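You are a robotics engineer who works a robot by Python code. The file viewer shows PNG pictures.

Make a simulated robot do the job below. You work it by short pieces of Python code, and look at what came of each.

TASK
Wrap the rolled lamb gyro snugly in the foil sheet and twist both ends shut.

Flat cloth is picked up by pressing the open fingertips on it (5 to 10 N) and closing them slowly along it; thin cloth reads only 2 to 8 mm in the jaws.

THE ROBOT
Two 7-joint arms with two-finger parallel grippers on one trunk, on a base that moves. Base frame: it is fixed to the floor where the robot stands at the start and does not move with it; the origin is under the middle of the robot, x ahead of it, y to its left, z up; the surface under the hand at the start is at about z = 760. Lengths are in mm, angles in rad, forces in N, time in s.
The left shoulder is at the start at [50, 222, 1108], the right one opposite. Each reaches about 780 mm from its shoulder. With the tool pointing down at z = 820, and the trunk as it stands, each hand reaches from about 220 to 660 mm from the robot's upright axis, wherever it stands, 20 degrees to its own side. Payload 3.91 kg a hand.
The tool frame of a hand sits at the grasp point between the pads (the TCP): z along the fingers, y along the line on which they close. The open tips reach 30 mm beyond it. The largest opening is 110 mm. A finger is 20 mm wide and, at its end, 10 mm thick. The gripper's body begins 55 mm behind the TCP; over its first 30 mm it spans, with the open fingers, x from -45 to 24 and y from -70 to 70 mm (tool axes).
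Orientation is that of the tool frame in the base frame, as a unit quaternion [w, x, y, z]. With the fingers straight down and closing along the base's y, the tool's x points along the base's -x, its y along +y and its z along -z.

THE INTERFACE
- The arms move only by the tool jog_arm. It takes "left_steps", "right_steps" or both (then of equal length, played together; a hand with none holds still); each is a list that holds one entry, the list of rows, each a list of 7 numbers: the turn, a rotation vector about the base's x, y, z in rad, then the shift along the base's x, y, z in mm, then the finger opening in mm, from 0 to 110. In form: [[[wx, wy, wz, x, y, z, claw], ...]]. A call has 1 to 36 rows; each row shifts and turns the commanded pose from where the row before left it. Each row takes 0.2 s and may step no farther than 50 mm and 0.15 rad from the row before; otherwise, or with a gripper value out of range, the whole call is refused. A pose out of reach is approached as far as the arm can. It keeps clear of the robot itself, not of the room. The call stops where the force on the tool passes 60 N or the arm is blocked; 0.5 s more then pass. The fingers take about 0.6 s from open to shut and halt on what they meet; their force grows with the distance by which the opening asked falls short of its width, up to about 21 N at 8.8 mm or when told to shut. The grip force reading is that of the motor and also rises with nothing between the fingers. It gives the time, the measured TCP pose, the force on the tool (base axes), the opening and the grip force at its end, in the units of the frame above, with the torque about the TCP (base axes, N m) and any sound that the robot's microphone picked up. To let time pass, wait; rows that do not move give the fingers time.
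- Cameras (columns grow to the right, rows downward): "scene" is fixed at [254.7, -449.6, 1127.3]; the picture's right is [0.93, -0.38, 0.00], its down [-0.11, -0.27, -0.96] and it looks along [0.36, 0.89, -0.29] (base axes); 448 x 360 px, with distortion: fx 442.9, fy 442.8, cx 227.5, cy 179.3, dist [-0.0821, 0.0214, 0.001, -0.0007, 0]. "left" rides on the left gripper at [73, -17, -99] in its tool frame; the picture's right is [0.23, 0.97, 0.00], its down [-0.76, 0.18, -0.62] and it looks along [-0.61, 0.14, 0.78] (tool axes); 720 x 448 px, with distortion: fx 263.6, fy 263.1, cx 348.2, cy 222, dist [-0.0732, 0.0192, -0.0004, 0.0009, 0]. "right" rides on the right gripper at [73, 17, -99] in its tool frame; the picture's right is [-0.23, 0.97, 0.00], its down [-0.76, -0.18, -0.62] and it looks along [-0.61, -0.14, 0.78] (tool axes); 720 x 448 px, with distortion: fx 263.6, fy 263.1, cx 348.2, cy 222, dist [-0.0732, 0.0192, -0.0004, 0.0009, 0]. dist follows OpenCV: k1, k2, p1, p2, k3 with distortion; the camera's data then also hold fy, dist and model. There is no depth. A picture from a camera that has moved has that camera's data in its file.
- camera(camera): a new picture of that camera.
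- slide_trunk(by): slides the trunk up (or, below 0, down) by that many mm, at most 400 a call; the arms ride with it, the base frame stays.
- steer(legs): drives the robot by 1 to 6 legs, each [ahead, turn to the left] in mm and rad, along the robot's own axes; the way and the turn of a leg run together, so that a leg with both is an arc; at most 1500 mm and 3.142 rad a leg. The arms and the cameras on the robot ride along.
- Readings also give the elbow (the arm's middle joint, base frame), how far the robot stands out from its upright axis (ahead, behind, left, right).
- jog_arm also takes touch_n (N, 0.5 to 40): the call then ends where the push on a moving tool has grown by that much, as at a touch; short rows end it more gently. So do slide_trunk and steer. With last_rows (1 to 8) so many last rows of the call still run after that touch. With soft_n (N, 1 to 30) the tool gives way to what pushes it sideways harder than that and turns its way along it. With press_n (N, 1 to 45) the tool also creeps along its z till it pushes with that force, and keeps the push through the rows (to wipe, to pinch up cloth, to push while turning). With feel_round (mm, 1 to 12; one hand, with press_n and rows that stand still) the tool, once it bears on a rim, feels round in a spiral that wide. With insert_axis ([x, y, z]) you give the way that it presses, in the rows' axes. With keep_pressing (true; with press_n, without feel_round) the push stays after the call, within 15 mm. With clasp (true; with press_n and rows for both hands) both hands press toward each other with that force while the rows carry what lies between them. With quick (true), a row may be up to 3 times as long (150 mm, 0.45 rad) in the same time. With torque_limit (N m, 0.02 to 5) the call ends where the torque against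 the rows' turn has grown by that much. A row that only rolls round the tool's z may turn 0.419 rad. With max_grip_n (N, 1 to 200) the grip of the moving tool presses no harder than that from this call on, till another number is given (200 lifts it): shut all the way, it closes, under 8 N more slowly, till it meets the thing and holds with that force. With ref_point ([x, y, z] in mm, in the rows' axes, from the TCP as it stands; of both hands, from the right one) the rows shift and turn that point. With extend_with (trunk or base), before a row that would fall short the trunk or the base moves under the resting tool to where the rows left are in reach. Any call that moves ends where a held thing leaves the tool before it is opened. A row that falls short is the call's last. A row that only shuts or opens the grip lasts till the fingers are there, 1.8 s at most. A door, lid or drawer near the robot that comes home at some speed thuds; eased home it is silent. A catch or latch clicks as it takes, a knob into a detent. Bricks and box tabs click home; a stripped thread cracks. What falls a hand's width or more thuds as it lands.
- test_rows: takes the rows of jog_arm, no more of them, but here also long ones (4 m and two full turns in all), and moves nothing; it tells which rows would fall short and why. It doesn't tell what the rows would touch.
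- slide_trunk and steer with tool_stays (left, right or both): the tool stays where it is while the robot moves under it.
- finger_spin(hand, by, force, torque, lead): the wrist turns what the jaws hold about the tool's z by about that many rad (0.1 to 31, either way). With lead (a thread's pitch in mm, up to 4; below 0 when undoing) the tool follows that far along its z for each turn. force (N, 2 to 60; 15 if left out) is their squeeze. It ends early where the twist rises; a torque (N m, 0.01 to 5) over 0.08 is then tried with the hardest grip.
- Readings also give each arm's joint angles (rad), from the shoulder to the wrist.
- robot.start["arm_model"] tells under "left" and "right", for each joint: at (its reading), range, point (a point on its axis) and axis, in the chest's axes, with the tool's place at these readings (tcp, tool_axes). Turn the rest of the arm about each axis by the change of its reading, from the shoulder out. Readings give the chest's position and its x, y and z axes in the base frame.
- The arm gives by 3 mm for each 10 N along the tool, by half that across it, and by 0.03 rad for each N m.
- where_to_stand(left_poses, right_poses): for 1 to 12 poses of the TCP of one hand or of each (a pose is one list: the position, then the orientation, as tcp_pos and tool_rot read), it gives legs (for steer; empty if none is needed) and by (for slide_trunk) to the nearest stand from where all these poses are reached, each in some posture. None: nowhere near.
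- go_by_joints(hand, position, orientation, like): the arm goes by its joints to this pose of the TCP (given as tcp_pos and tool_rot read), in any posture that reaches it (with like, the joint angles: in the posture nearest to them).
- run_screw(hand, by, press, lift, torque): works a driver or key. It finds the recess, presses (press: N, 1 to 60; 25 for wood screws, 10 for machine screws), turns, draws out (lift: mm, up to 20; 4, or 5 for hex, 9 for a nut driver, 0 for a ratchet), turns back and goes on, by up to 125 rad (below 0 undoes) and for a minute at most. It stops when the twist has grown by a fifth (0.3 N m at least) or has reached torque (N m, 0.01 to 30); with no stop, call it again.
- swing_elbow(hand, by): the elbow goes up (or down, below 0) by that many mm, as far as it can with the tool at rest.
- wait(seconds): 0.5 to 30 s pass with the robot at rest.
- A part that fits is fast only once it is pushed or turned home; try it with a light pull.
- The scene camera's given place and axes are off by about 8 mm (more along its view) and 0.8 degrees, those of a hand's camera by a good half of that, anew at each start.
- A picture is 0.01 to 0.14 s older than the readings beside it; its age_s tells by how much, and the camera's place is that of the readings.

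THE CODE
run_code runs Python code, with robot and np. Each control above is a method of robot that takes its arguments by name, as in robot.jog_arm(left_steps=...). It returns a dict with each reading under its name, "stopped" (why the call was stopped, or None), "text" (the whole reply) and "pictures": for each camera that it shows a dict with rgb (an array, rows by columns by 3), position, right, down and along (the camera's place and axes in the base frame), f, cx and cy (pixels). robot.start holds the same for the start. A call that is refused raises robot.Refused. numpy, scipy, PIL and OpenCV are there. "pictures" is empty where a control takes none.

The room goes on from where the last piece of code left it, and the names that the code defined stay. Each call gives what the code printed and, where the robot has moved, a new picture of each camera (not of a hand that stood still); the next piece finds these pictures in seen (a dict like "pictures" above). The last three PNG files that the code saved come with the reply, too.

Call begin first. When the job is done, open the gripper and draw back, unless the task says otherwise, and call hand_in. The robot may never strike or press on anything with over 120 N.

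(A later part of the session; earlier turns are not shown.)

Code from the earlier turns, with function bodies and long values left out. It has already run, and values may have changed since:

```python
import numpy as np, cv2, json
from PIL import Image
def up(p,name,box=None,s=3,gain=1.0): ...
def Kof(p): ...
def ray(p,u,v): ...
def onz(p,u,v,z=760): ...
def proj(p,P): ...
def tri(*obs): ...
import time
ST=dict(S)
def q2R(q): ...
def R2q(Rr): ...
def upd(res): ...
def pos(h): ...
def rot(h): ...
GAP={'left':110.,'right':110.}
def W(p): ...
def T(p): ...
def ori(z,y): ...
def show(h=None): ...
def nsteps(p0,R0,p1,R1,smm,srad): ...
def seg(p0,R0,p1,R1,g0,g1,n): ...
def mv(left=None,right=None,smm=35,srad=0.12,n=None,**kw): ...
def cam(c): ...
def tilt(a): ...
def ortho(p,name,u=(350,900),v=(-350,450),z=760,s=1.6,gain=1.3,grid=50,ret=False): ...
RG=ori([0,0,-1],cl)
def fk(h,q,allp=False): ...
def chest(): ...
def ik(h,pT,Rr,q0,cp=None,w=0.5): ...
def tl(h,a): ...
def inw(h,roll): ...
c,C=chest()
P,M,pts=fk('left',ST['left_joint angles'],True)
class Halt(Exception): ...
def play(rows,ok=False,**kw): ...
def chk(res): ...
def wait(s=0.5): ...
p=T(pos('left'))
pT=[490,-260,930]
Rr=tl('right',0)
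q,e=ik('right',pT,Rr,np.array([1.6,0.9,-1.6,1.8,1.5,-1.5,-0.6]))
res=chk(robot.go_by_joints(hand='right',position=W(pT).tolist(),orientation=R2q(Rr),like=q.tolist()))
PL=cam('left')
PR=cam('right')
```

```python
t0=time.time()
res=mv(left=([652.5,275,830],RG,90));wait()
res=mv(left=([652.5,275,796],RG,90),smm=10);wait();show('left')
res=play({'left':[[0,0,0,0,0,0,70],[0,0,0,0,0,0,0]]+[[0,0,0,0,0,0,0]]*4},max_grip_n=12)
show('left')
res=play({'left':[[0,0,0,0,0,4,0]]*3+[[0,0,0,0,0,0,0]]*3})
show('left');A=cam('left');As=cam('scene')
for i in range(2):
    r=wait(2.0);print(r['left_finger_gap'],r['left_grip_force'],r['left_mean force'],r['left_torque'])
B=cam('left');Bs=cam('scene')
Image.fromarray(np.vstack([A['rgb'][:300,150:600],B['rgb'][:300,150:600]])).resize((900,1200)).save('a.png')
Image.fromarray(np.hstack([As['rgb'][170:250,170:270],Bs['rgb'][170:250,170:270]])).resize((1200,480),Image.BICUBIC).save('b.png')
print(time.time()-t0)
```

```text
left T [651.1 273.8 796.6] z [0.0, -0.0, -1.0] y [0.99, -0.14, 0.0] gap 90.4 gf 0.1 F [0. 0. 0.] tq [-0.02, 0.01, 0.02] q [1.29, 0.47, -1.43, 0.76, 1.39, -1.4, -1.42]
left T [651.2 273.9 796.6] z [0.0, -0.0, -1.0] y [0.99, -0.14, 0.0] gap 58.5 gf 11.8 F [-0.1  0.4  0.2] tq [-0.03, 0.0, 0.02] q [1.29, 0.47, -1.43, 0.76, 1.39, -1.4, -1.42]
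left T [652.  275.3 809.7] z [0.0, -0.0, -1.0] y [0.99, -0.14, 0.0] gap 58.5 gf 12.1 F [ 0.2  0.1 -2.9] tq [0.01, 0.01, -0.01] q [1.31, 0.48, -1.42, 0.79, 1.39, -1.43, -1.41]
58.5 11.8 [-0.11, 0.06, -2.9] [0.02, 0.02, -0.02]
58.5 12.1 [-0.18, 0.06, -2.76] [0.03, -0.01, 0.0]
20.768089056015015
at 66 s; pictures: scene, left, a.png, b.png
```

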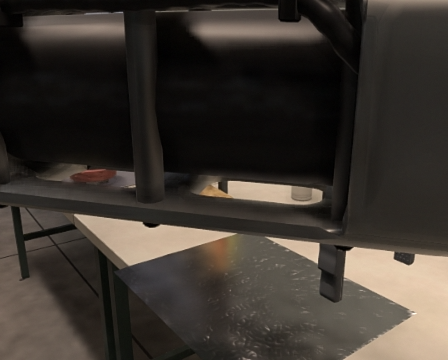

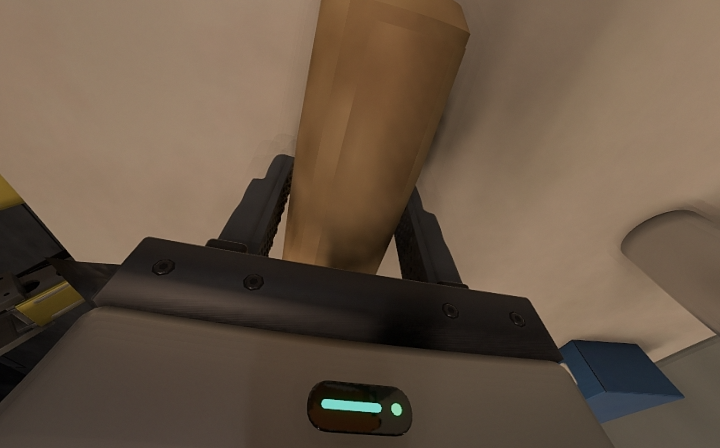

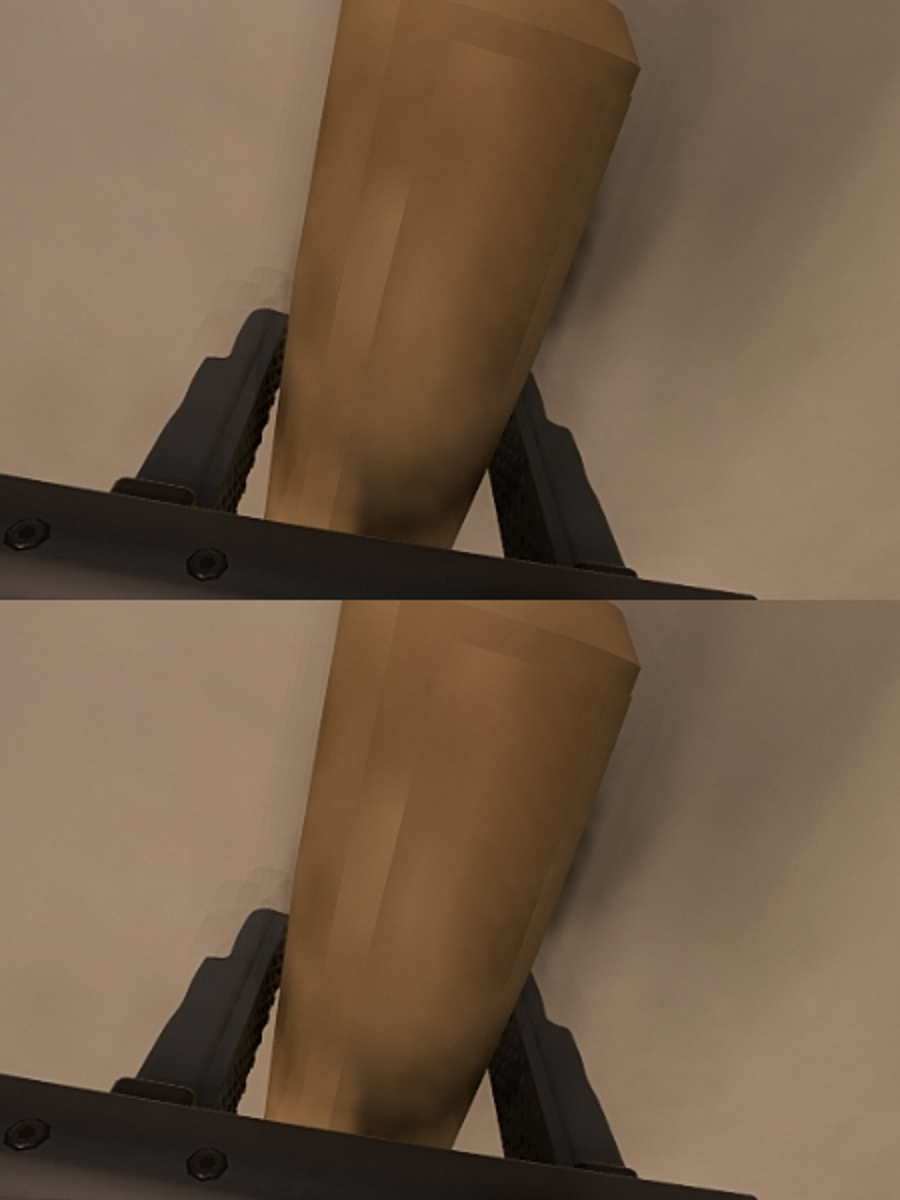

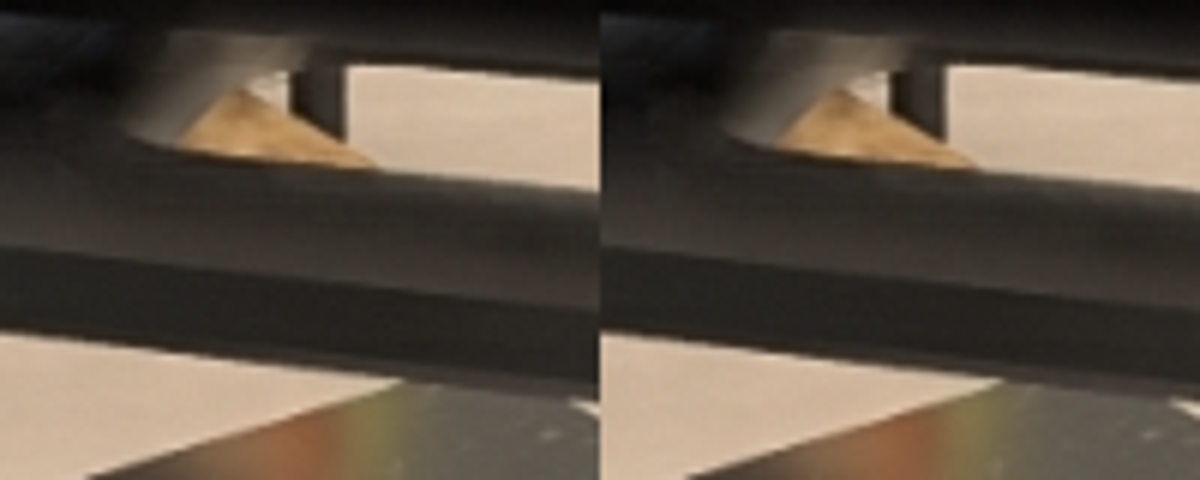

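```python
t0=time.time()
res=mv(left=([652,275,828],None,0),smm=6)
res=mv(left=([510,-30,828],tl('left',0),0),smm=20);wait();show('left')
res=mv(left=([510,-30,803],tl('left',0),0),smm=8);wait();show('left')
res=mv(left=([510,-30,790],tl('left',0),0),smm=1.5,touch_n=2,ok=True);r=wait();show('left');print(r['left_mean force'])
PL=cam('left');PR=cam('right')
ortho(PL,'a.png',u=(330,780),v=(-300,250),s=2,z=760)
ortho(PR,'b.png',u=(330,780),v=(-300,250),s=2,z=760)
print(time.time()-t0)
```

```text
left T [507.2 -31.2 825.4] z [0.0, 0.0, -1.0] y [1.0, -0.0, 0.0] gap 58.5 gf 11.3 F [ 0.1  0.4 -2.7] tq [0.03, 0.01, -0.04] q [1.28, 0.11, -1.49, 1.36, 1.28, -1.56, -0.33]
left T [510.6 -30.9 806. ] z [-0.0, 0.0, -1.0] y [1.0, 0.01, -0.0] gap 58.5 gf 11.3 F [-0.6 -0.2 -2.6] tq [0.0, 0.04, 0.0] q [1.24, 0.09, -1.51, 1.3, 1.25, -1.52, -0.36]
stopped: stopped in row 7 (left hand): the force on the tool changed by as much as was asked; the commanded pose now lies on the row's line, as far along as the tool got
left T [511.1 -29.9 797.6] z [0.01, -0.0, -1.0] y [1.0, -0.0, 0.01] gap 58.5 gf 11.5 F [-0.   0.3 -2.9] tq [0.01, 0.01, 0.04] q [1.23, 0.1, -1.51, 1.3, 1.23, -1.5, -0.37]
[0.27, 0.39, -2.21]
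48.62547826766968
at 76 s; pictures: scene, left, a.png, b.png
```

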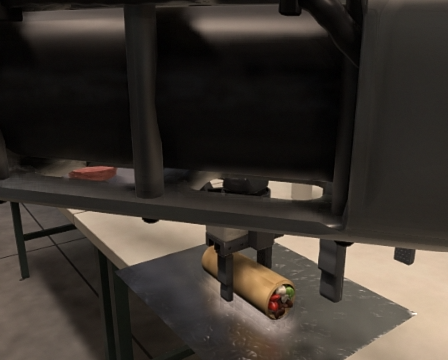

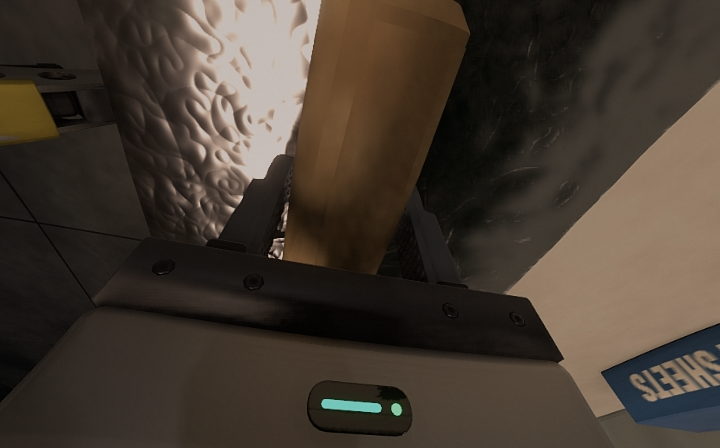

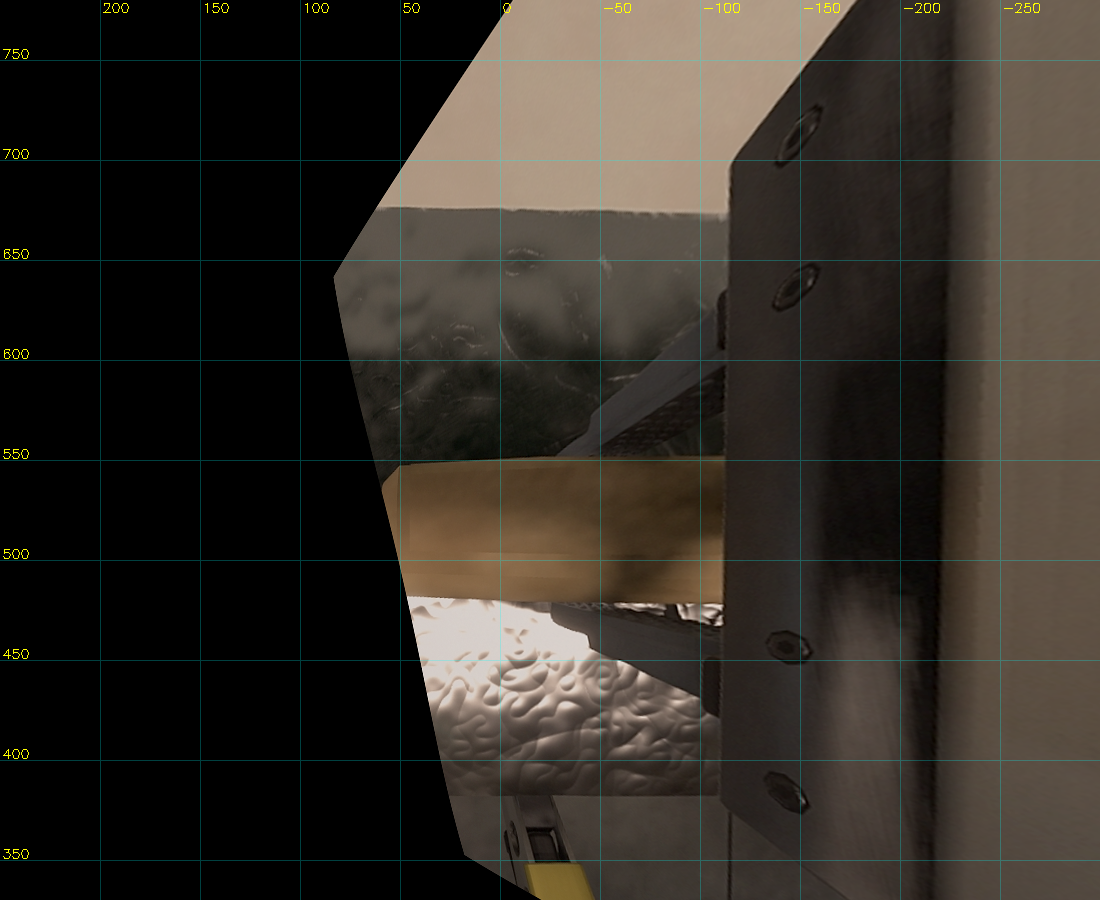

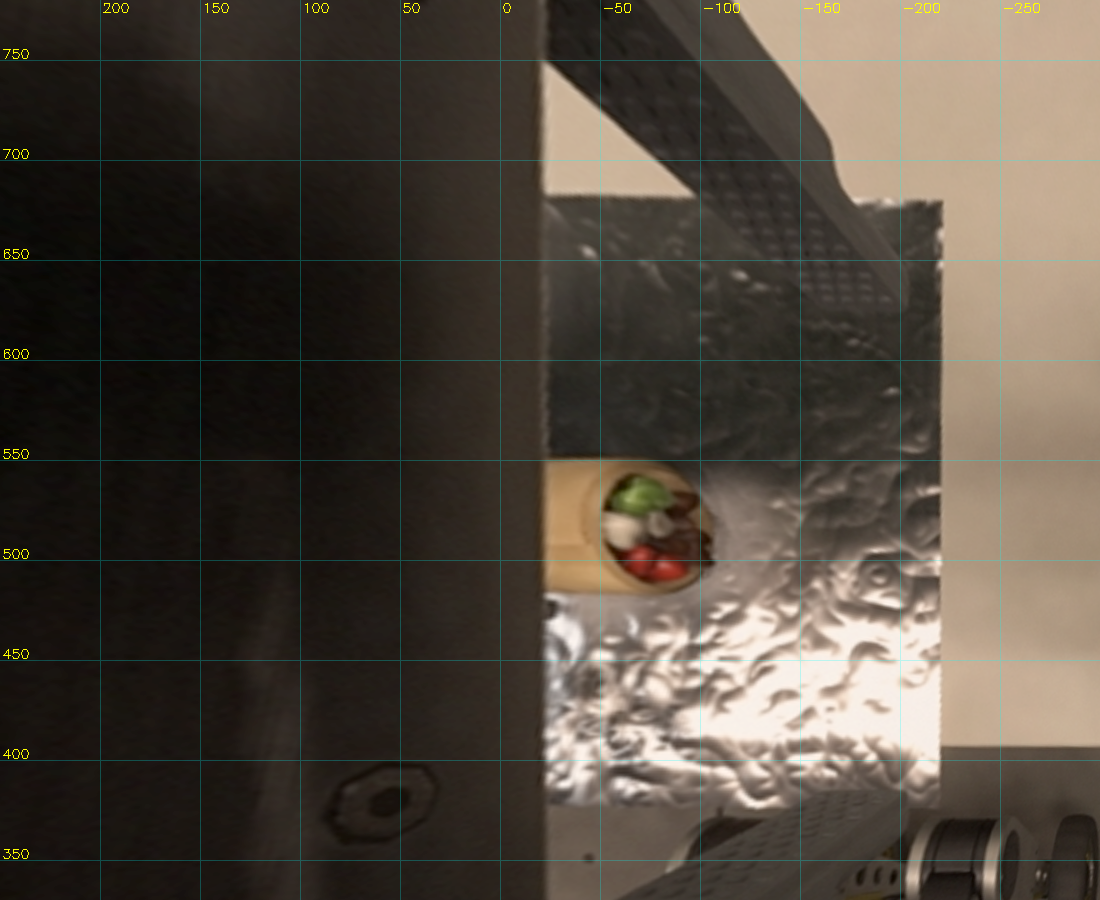

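```python
t0=time.time()
res=play({'left':[[0,0,0,0,0,-0.7,0],[0,0,0,0,0,0,0],[0,0,0,0,0,0,64],[0,0,0,0,0,0,72],[0,0,0,0,0,0,85],[0,0,0,0,0,0,85]]})
res=mv(left=([511,-30,890],None,85),smm=20)
res=mv(left=([450,130,920],tl('left',15),60),right=([450,-190,920],tl('right',15),60));wait()
show()
def rowsto(h,way):
    p,Rr=pos(h),rot(h);out=[]
    for pT,R1 in way:
        out+=seg(p,Rr,W(pT),R1,40,40,1);p,Rr=W(pT),R1
    return out
for a in (60,70):
    way=lambda h,s:[([380,-29+s*80,850],tl(h,45)),([335,-29+s*80,790],tl(h,a)),([368,-29+s*80,772],tl(h,a)),([440,-29+s*80,880],tl(h,30)),([480,-29+s*80,890],tl(h,0)),([545,-29+s*80,860],tl(h,-25))]
    r=robot.test_rows(left_steps=[rowsto('left',way('left',1))],right_steps=[rowsto('right',way('right',-1))]);print(a,r['text'])
print(time.time()-t0)
```

```text
left T [451.9 129.4 921.3] z [0.25, -0.0, -0.97] y [0.97, 0.0, 0.25] gap 59.9 gf 0.1 F [ 1.3  0.1 -0.2] tq [0.01, 0.02, -0.01] q [1.35, 0.74, -1.36, 2.17, 1.21, -1.66, -0.19]
right T [ 449.7 -187.1  921.1] z [0.26, -0.0, -0.97] y [-0.97, 0.0, -0.26] gap 60.0 gf 0.1 F [ 0.1  0.1 -0.2] tq [0.0, 0.01, -0.03] q [1.5, 0.96, -1.54, 2.23, 1.28, -1.5, -0.3]
60 left hand would fall short: row 2 (row 2: the arm would meet the robot's body; short by 25.0 mm and 0.087 rad; another posture of the arm reaches the last pose; with extend_with the robot looks for a place from which the rows are in reach)
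right hand would fall short: row 1, 2 (row 1: joint 4 at its end (1 is at the shoulder); short by 33.0 mm and 0.14 rad; another posture of the arm reaches the last pose; with extend_with the robot looks for a place from which the rows are in reach)
70 left hand would fall short: row 2, 3 (row 2: the arm would meet the robot's body; short by 36.0 mm and 0.192 rad; another posture of the arm reaches the last pose; with extend_with the robot looks for a place from which the rows are in reach)
right hand would fall short: row 1, 2, 3 (row 1: joint 4 at its end (1 is at the shoulder); short by 33.0 mm and 0.14 rad; another posture of the arm reaches the last pose; with extend_with the robot looks for a place from which the rows are in reach)
23.330445528030396
at 81 s; pictures: scene, right, left
```

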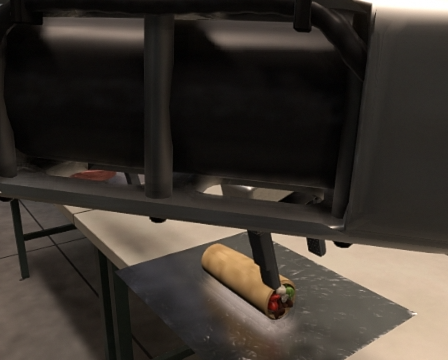

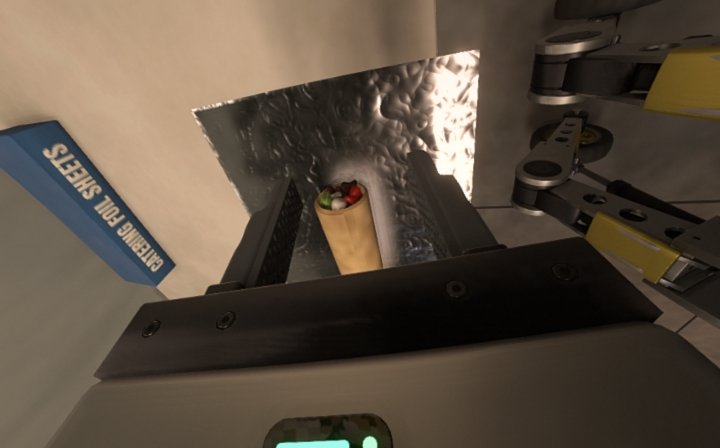

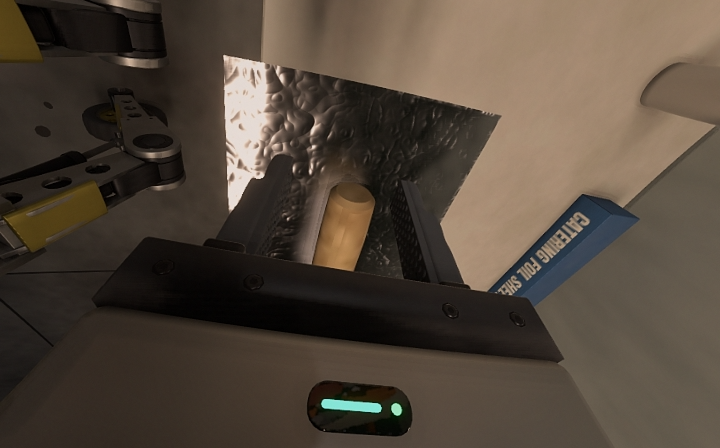

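```python
t0=time.time()
PL=seen['left'];PS=seen['scene']
print(T(tri((PL,223,56),(PS,116,270))[0]),T(onz(PL,223,56)),T(onz(seen['right'],479,50)))
res=chk(robot.steer(legs=[[-80,0]]));show();print(T(ST['chest position']))
for a in (60,70):
    way=lambda h,s:[([370,-29+s*80,850],tl(h,45)),([335,-29+s*80,790],tl(h,a)),([368,-29+s*80,772],tl(h,a)),([440,-29+s*80,880],tl(h,30)),([480,-29+s*80,890],tl(h,0)),([535,-29+s*80,860],tl(h,-15))]
    r=robot.test_rows(left_steps=[rowsto('left',way('left',1))],right_steps=[rowsto('right',way('right',-1))]);print(a,r['text'])
print(time.time()-t0)
```

```text
[383.8 160.1 760.4] [382.2 160.6 760. ] [ 376.8 -220.8  760. ]
left T [374.8 129.6 921.4] z [0.25, -0.0, -0.97] y [0.97, 0.0, 0.25] gap 59.9 gf 0.1 F [ 0.1 -0.1 -0.3] tq [-0.01, -0.02, 0.01] q [1.35, 0.74, -1.36, 2.17, 1.21, -1.66, -0.19]
right T [ 371.5 -187.7  920.9] z [0.26, -0.0, -0.97] y [-0.97, 0.0, -0.26] gap 60.0 gf 0.0 F [0.1 0.8 0.1] tq [0.04, 0.0, 0.01] q [1.51, 0.96, -1.54, 2.23, 1.28, -1.5, -0.3]
[ -18.5    0.1 1115. ]
60 every row is in reach
70 every row is in reach
1.8168675899505615
at 82 s; pictures: scene, right, left
```

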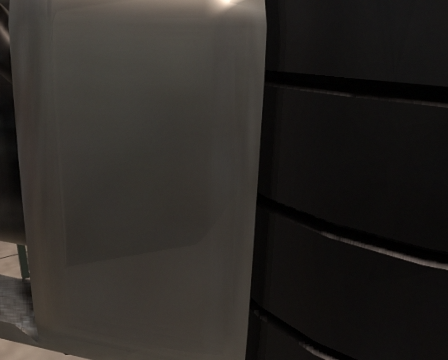

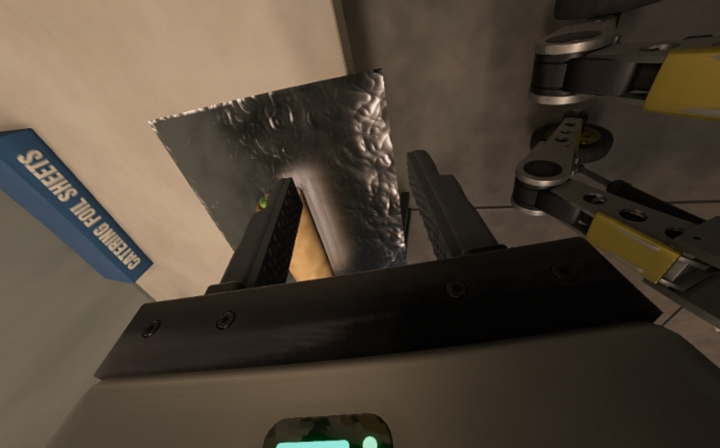

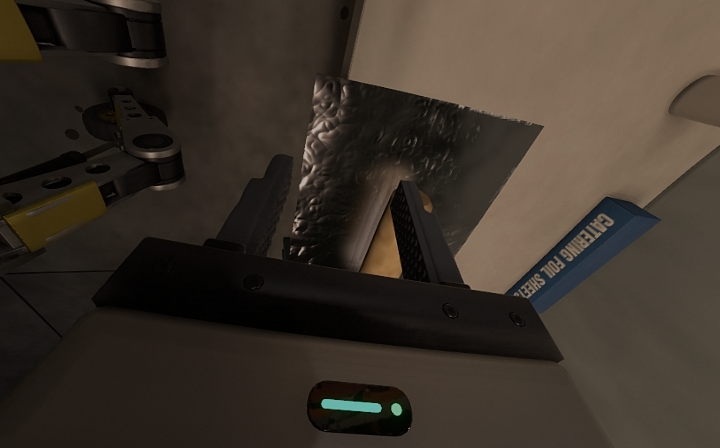

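```python
t0=time.time()
VC=-29;HS=76
def tipT(h,u,z,a,v=None):
    s=1 if h=='left' else -1;ar=np.radians(a)
    return np.array([u-30*np.sin(ar),VC+s*HS if v is None else v,z+30*np.cos(ar)])
def both(u,z,a,g): return dict(left=(tipT('left',u,z,a),tl('left',a),g),right=(tipT('right',u,z,a),tl('right',a),g))
def tip(h): return T(pos(h)+rot(h).apply([0,0,30]))
mv(**both(375,830,45,40))
mv(**both(358,765,70,34),smm=20);wait()
mv(**both(362,763,70,34),n=2);wait()
show();print(tip('left'),tip('right'));print(time.time()-t0)
up(cam('left'),'a.png',box=(150,0,600,300),s=2.5,gain=1.5);up(cam('right'),'b.png',box=(150,0,600,300),s=2.5,gain=1.5)
```

```text
left T [333.6  46.8 773.7] z [0.94, -0.0, -0.34] y [0.34, -0.0, 0.94] gap 34.9 gf 0.1 F [-0.4 -0.2  0.4] tq [0.0, -0.01, -0.02] q [0.92, 0.34, -2.08, 2.02, -0.45, -1.85, 0.39]
right T [ 335.  -103.6  773.2] z [0.94, 0.0, -0.34] y [-0.34, 0.0, -0.94] gap 33.5 gf 0.2 F [-0.5 -0.4  0.9] tq [0.01, 0.0, 0.01] q [0.9, 0.56, -2.08, 2.12, -0.56, -1.75, 0.39]
[361.8  46.7 763.5] [ 363.2 -103.5  763.1]
5.697003126144409
at 88 s; pictures: scene, right, left, a.png, b.png
```

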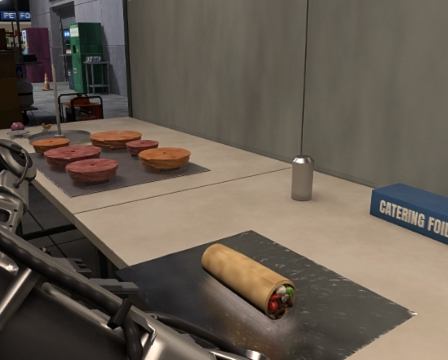

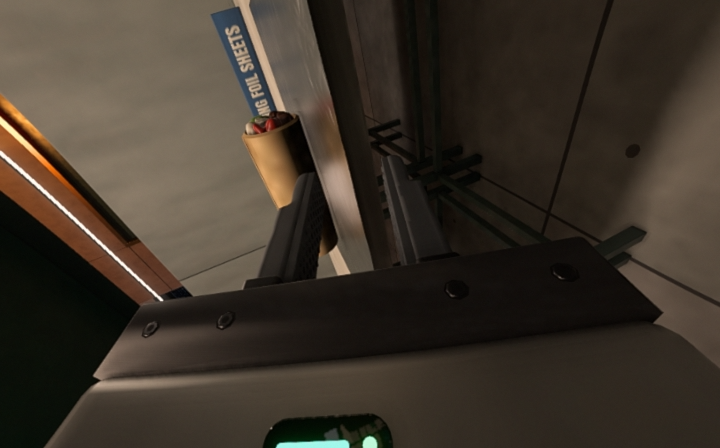

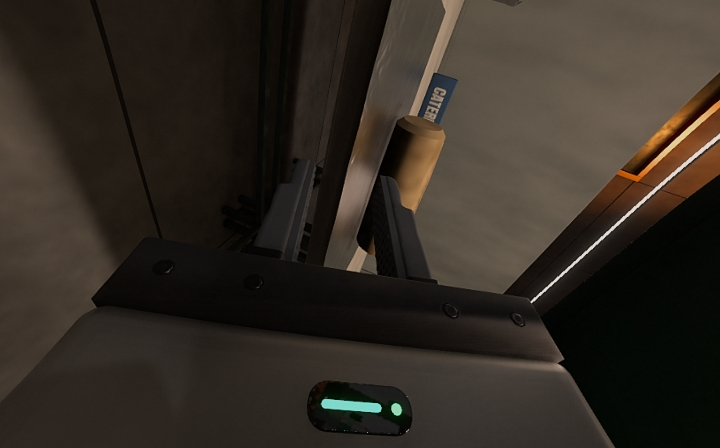

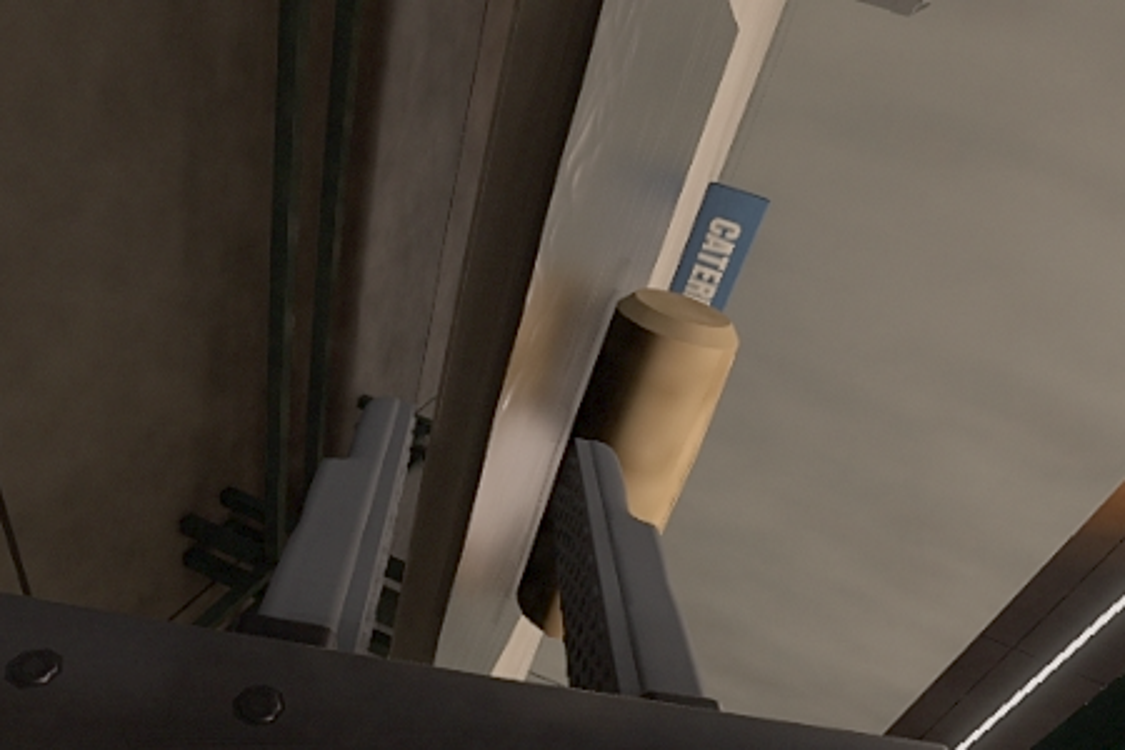

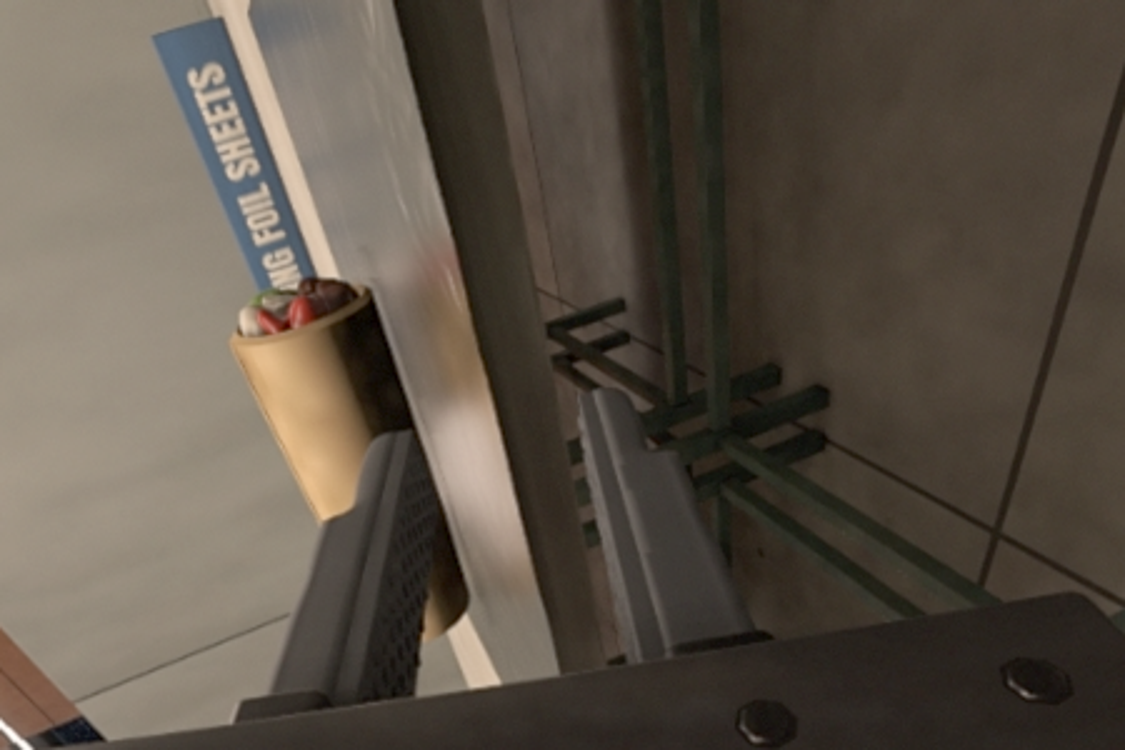

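```python
t0=time.time()
mv(**both(399,761,70,30),smm=6,touch_n=4);wait()
show();print(tip('left'),tip('right'))
rows=[[0,0,0,0,0,0,g] for g in(20,12,6,0,0,0,0)]
play({'left':rows,'right':rows},max_grip_n=10)
show();print(time.time()-t0)
up(cam('left'),'a.png',box=(150,0,600,300),s=2.5,gain=1.5);up(cam('right'),'b.png',box=(150,0,600,300),s=2.5,gain=1.5)
```

```text
left T [369.6  47.8 771.9] z [0.94, -0.0, -0.34] y [0.34, -0.0, 0.94] gap 29.7 gf 0.1 F [0.4 0.1 0.1] tq [-0.01, -0.03, 0.02] q [0.96, 0.36, -2.03, 1.96, -0.4, -1.74, 0.39]
right T [ 372.3 -105.   772.1] z [0.94, -0.0, -0.35] y [-0.35, -0.0, -0.94] gap 29.1 gf 0.1 F [-0.9 -0.2  0. ] tq [-0.04, -0.02, 0.0] q [0.94, 0.57, -2.02, 2.05, -0.49, -1.64, 0.39]
[397.8  47.8 761.7] [ 400.4 -105.1  761.6]
left T [369.8  47.9 772.1] z [0.94, -0.0, -0.34] y [0.34, 0.0, 0.94] gap 1.3 gf 10.5 F [ 0.   0.1 -0.7] tq [-0.03, 0.01, 0.0] q [0.96, 0.36, -2.02, 1.96, -0.4, -1.74, 0.39]
right T [ 372.5 -105.2  772. ] z [0.94, -0.0, -0.35] y [-0.35, 0.0, -0.94] gap 1.3 gf 10.4 F [-0.5  0.  -0.3] tq [0.01, -0.02, -0.04] q [0.94, 0.57, -2.02, 2.05, -0.49, -1.64, 0.39]
14.932531356811523
at 93 s; pictures: scene, right, left, a.png, b.png
```

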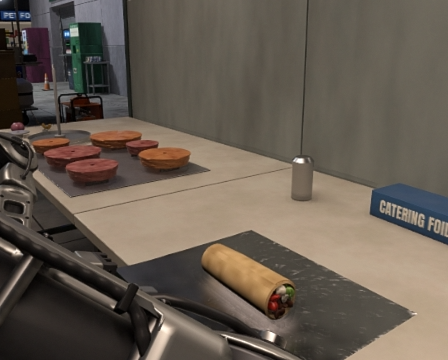

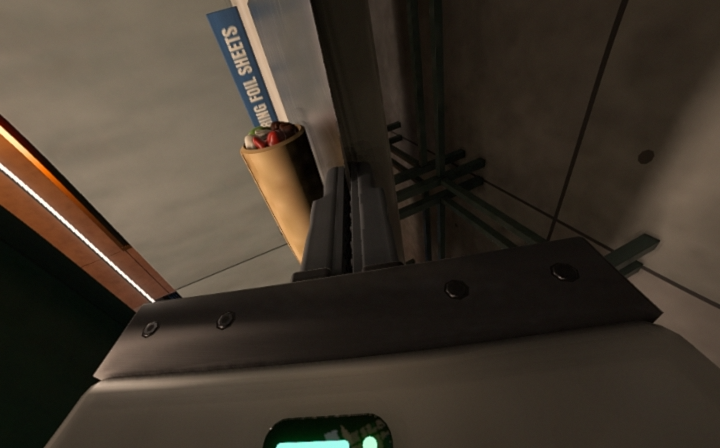

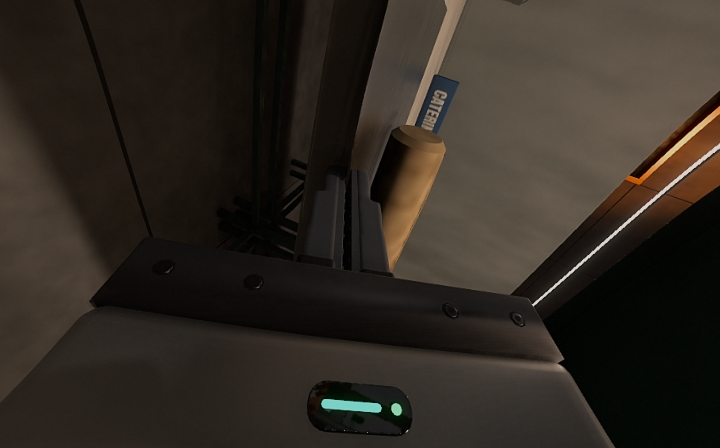

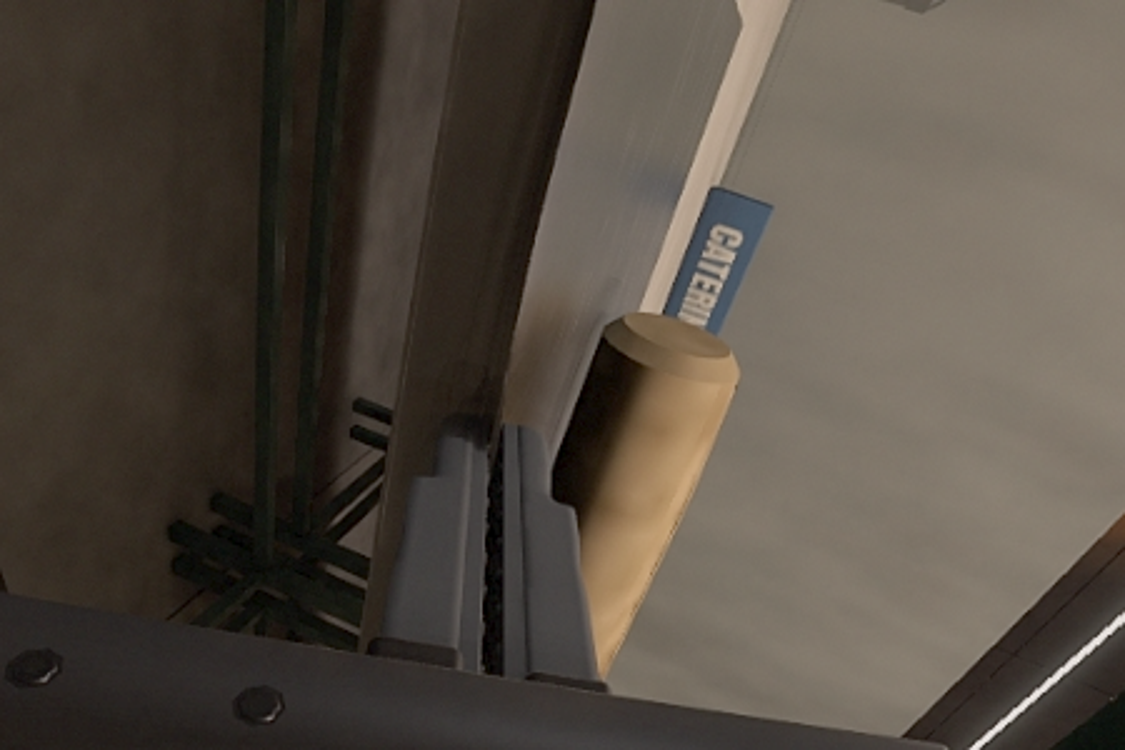

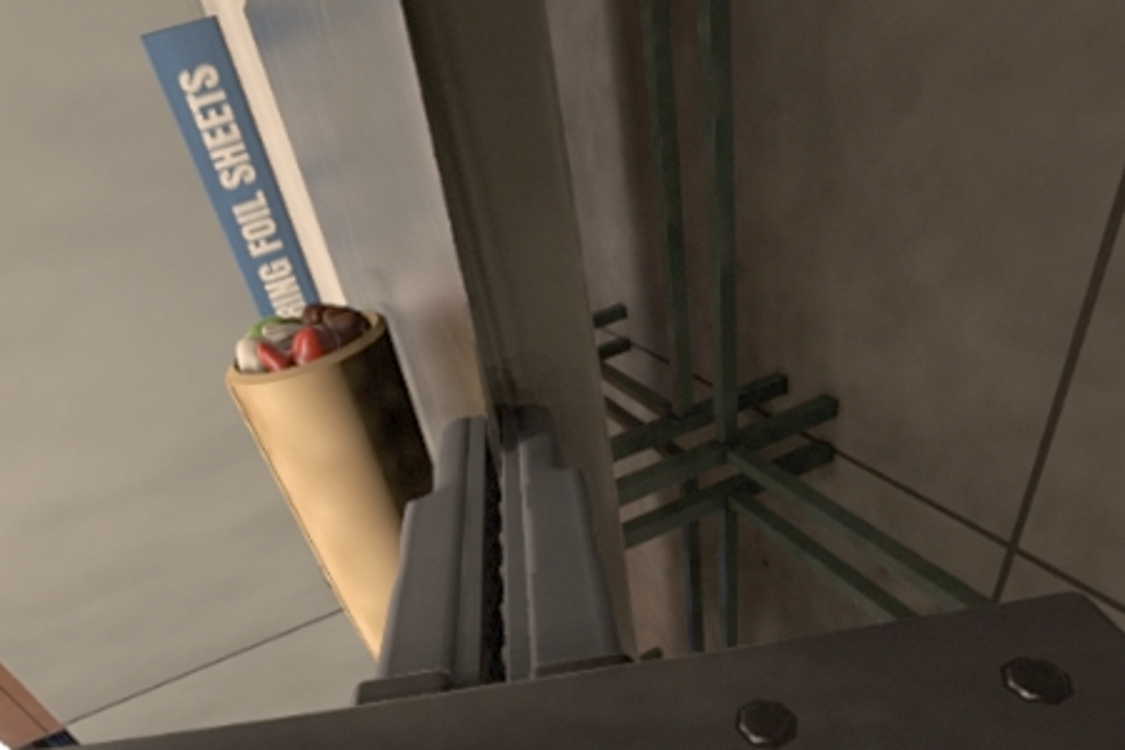

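```python
t0=time.time()
U0=511.;RR=30.;ZC=790.7;L0=112.
def invol(ph,extra=0):
    p=np.radians(ph);L=L0+extra-RR*p
    return U0-RR*np.sin(p)-L*np.cos(p),ZC-RR*np.cos(p)+L*np.sin(p)
def path(ways,g=None,**kw):
    "ways: hand -> list of (posT,Rot[,gap]); one row each, from the measured pose"
    rows={}
    for h,way in ways.items():
        p,Rr=pos(h),rot(h);out=[]
        for w in way:
            gg=w[2] if len(w)>2 else GAP[h]
            out+=seg(p,Rr,W(w[0]),w[1],gg,gg,1);p,Rr=W(w[0]),w[1]
        rows[h]=out
    return play(rows,**kw)
def fold(phs,af,extra=lambda ph:0):
    ways={h:[(tipT(h,*invol(ph,extra(ph)),af(ph)),tl(h,af(ph)),0) for ph in phs] for h in('left','right')}
    return path(ways)
fold(list(np.arange(4,91,4.3))+[90,90],lambda ph:70-ph*(62/90))
show();print(tip('left'),tip('right'),invol(90));print(time.time()-t0)
up(cam('scene'),'a.png',box=(100,140,448,360),s=3,gain=1.3)
```

```text
left T [477.   46.5 884. ] z [0.14, 0.0, -0.99] y [0.99, -0.01, 0.14] gap 1.3 gf 11.0 F [ 0.5  0.7 -0.4] tq [-0.01, 0.02, 0.01] q [1.3, 0.32, -1.31, 1.49, 1.17, -1.66, -0.46]
right T [ 477.  -106.   884.1] z [0.14, 0.0, -0.99] y [-0.99, -0.0, -0.14] gap 1.3 gf 10.6 F [ 0.9  0.5 -0.6] tq [-0.01, 0.0, 0.02] q [1.37, 0.5, -1.42, 1.6, 1.28, -1.56, -0.5]
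[481.1  46.6 854.3] [ 481.1 -106.   854.4] (np.float64(481.0), np.float64(855.5761101961532))
68.71043729782104
at 98 s; pictures: scene, right, left, a.png
```

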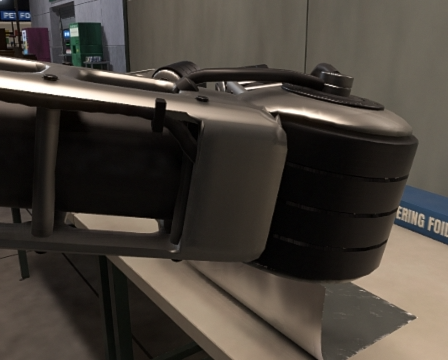

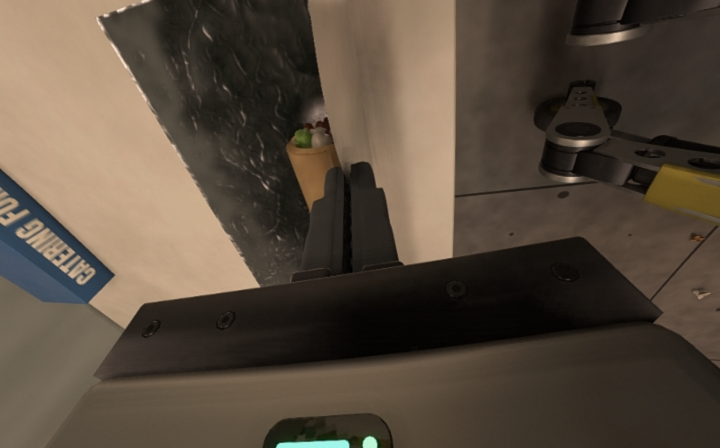

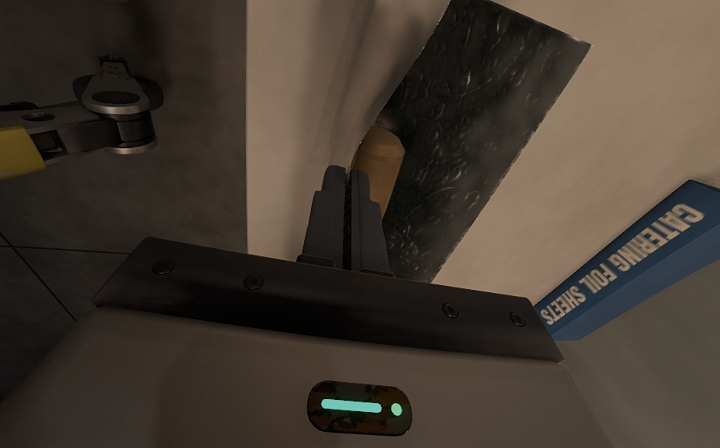

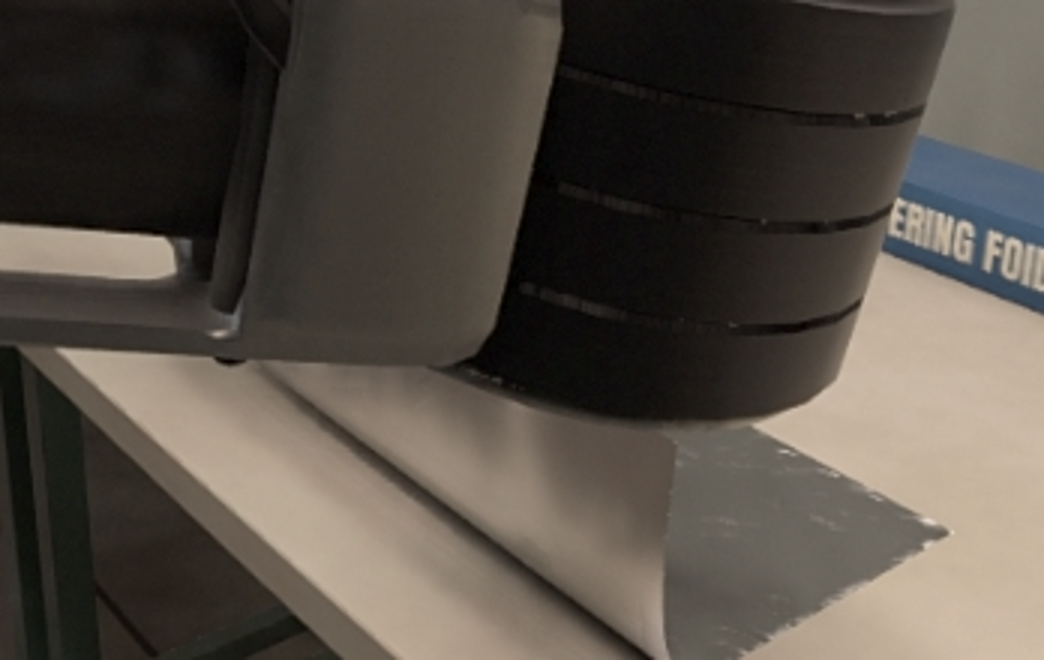

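```python
t0=time.time()
res=chk(robot.steer(legs=[[105,0]],tool_stays='both'));show();print(T(ST['chest position']),tip('left'),tip('right'),ST['stands out'])
for amax in (-30,-36,-42):
    way=lambda h:[(tipT(h,*invol(ph),a),tl(h,a)) for ph,a in ((110,-15),(135,amax),(160,amax),(185,amax))]
    r=robot.test_rows(left_steps=[rowsto('left',way('left'))],right_steps=[rowsto('right',way('right'))]);print(amax,r['text'])
print(time.time()-t0)
```

```text
left T [476.9  46.1 885.6] z [0.14, 0.0, -0.99] y [0.99, -0.0, 0.14] gap 1.3 gf 10.8 F [ 0.6  0.2 -0.6] tq [-0.01, -0.03, -0.04] q [1.24, 0.42, -1.33, 1.95, 1.19, -1.76, -0.13]
right T [ 477.2 -104.4  884.3] z [0.14, -0.0, -0.99] y [-0.99, -0.0, -0.14] gap 1.3 gf 11.0 F [-0.1 -0.8  0.2] tq [-0.04, -0.04, 0.0] q [1.35, 0.64, -1.45, 2.05, 1.28, -1.62, -0.18]
[  86.4   -0.8 1104.7] [481.   46.3 855.9] [ 481.3 -104.5  854.6] [439.0, 293.0, 387.0, 445.0]
-30 every row is in reach
-36 every row is in reach
-42 every row is in reach
59.99940538406372
at 101 s; pictures: scene
```

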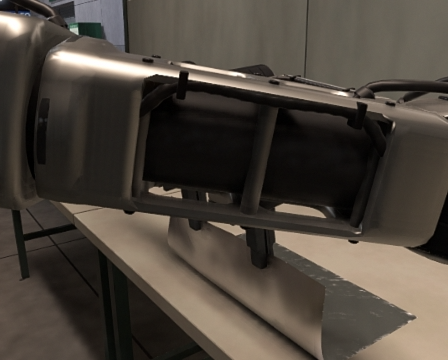

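```python
t0=time.time()
fold(list(np.arange(95,186,5))+[188,188,188],lambda ph:max(-40,8-(ph-90)*0.95),lambda ph:(ph-90)/100*1.5)
show();print(tip('left'),tip('right'),invol(188,1.5));print(time.time()-t0)
up(cam('scene'),'a.png',box=(100,140,448,360),s=3,gain=1.3)
up(cam('left'),'b.png',box=(150,0,600,300),s=2.5,gain=1.5);up(cam('right'),'c.png',box=(150,0,600,300),s=2.5,gain=1.5)
```

```text
left T [548.8  47.9 839.3] z [-0.65, -0.0, -0.76] y [0.76, 0.01, -0.65] gap 1.3 gf 10.3 F [-0.1 -1.6  0.8] tq [-0.06, -0.04, 0.0] q [1.35, -0.03, -1.56, 0.56, 1.85, -1.97, -0.92]
right T [ 549.5 -105.2  842.6] z [-0.64, 0.0, -0.77] y [-0.77, -0.0, 0.64] gap 1.4 gf 11.1 F [0.5 2.3 2.4] tq [0.04, 0.02, -0.04] q [1.4, 0.17, -1.66, 0.77, 1.94, -1.93, -0.92]
[529.5  47.9 816.4] [ 530.4 -105.2  819.5] (np.float64(530.0920269492207), np.float64(818.3116177719546))
94.15464067459106
at 108 s; pictures: scene, right, left, a.png, b.png, c.png
```

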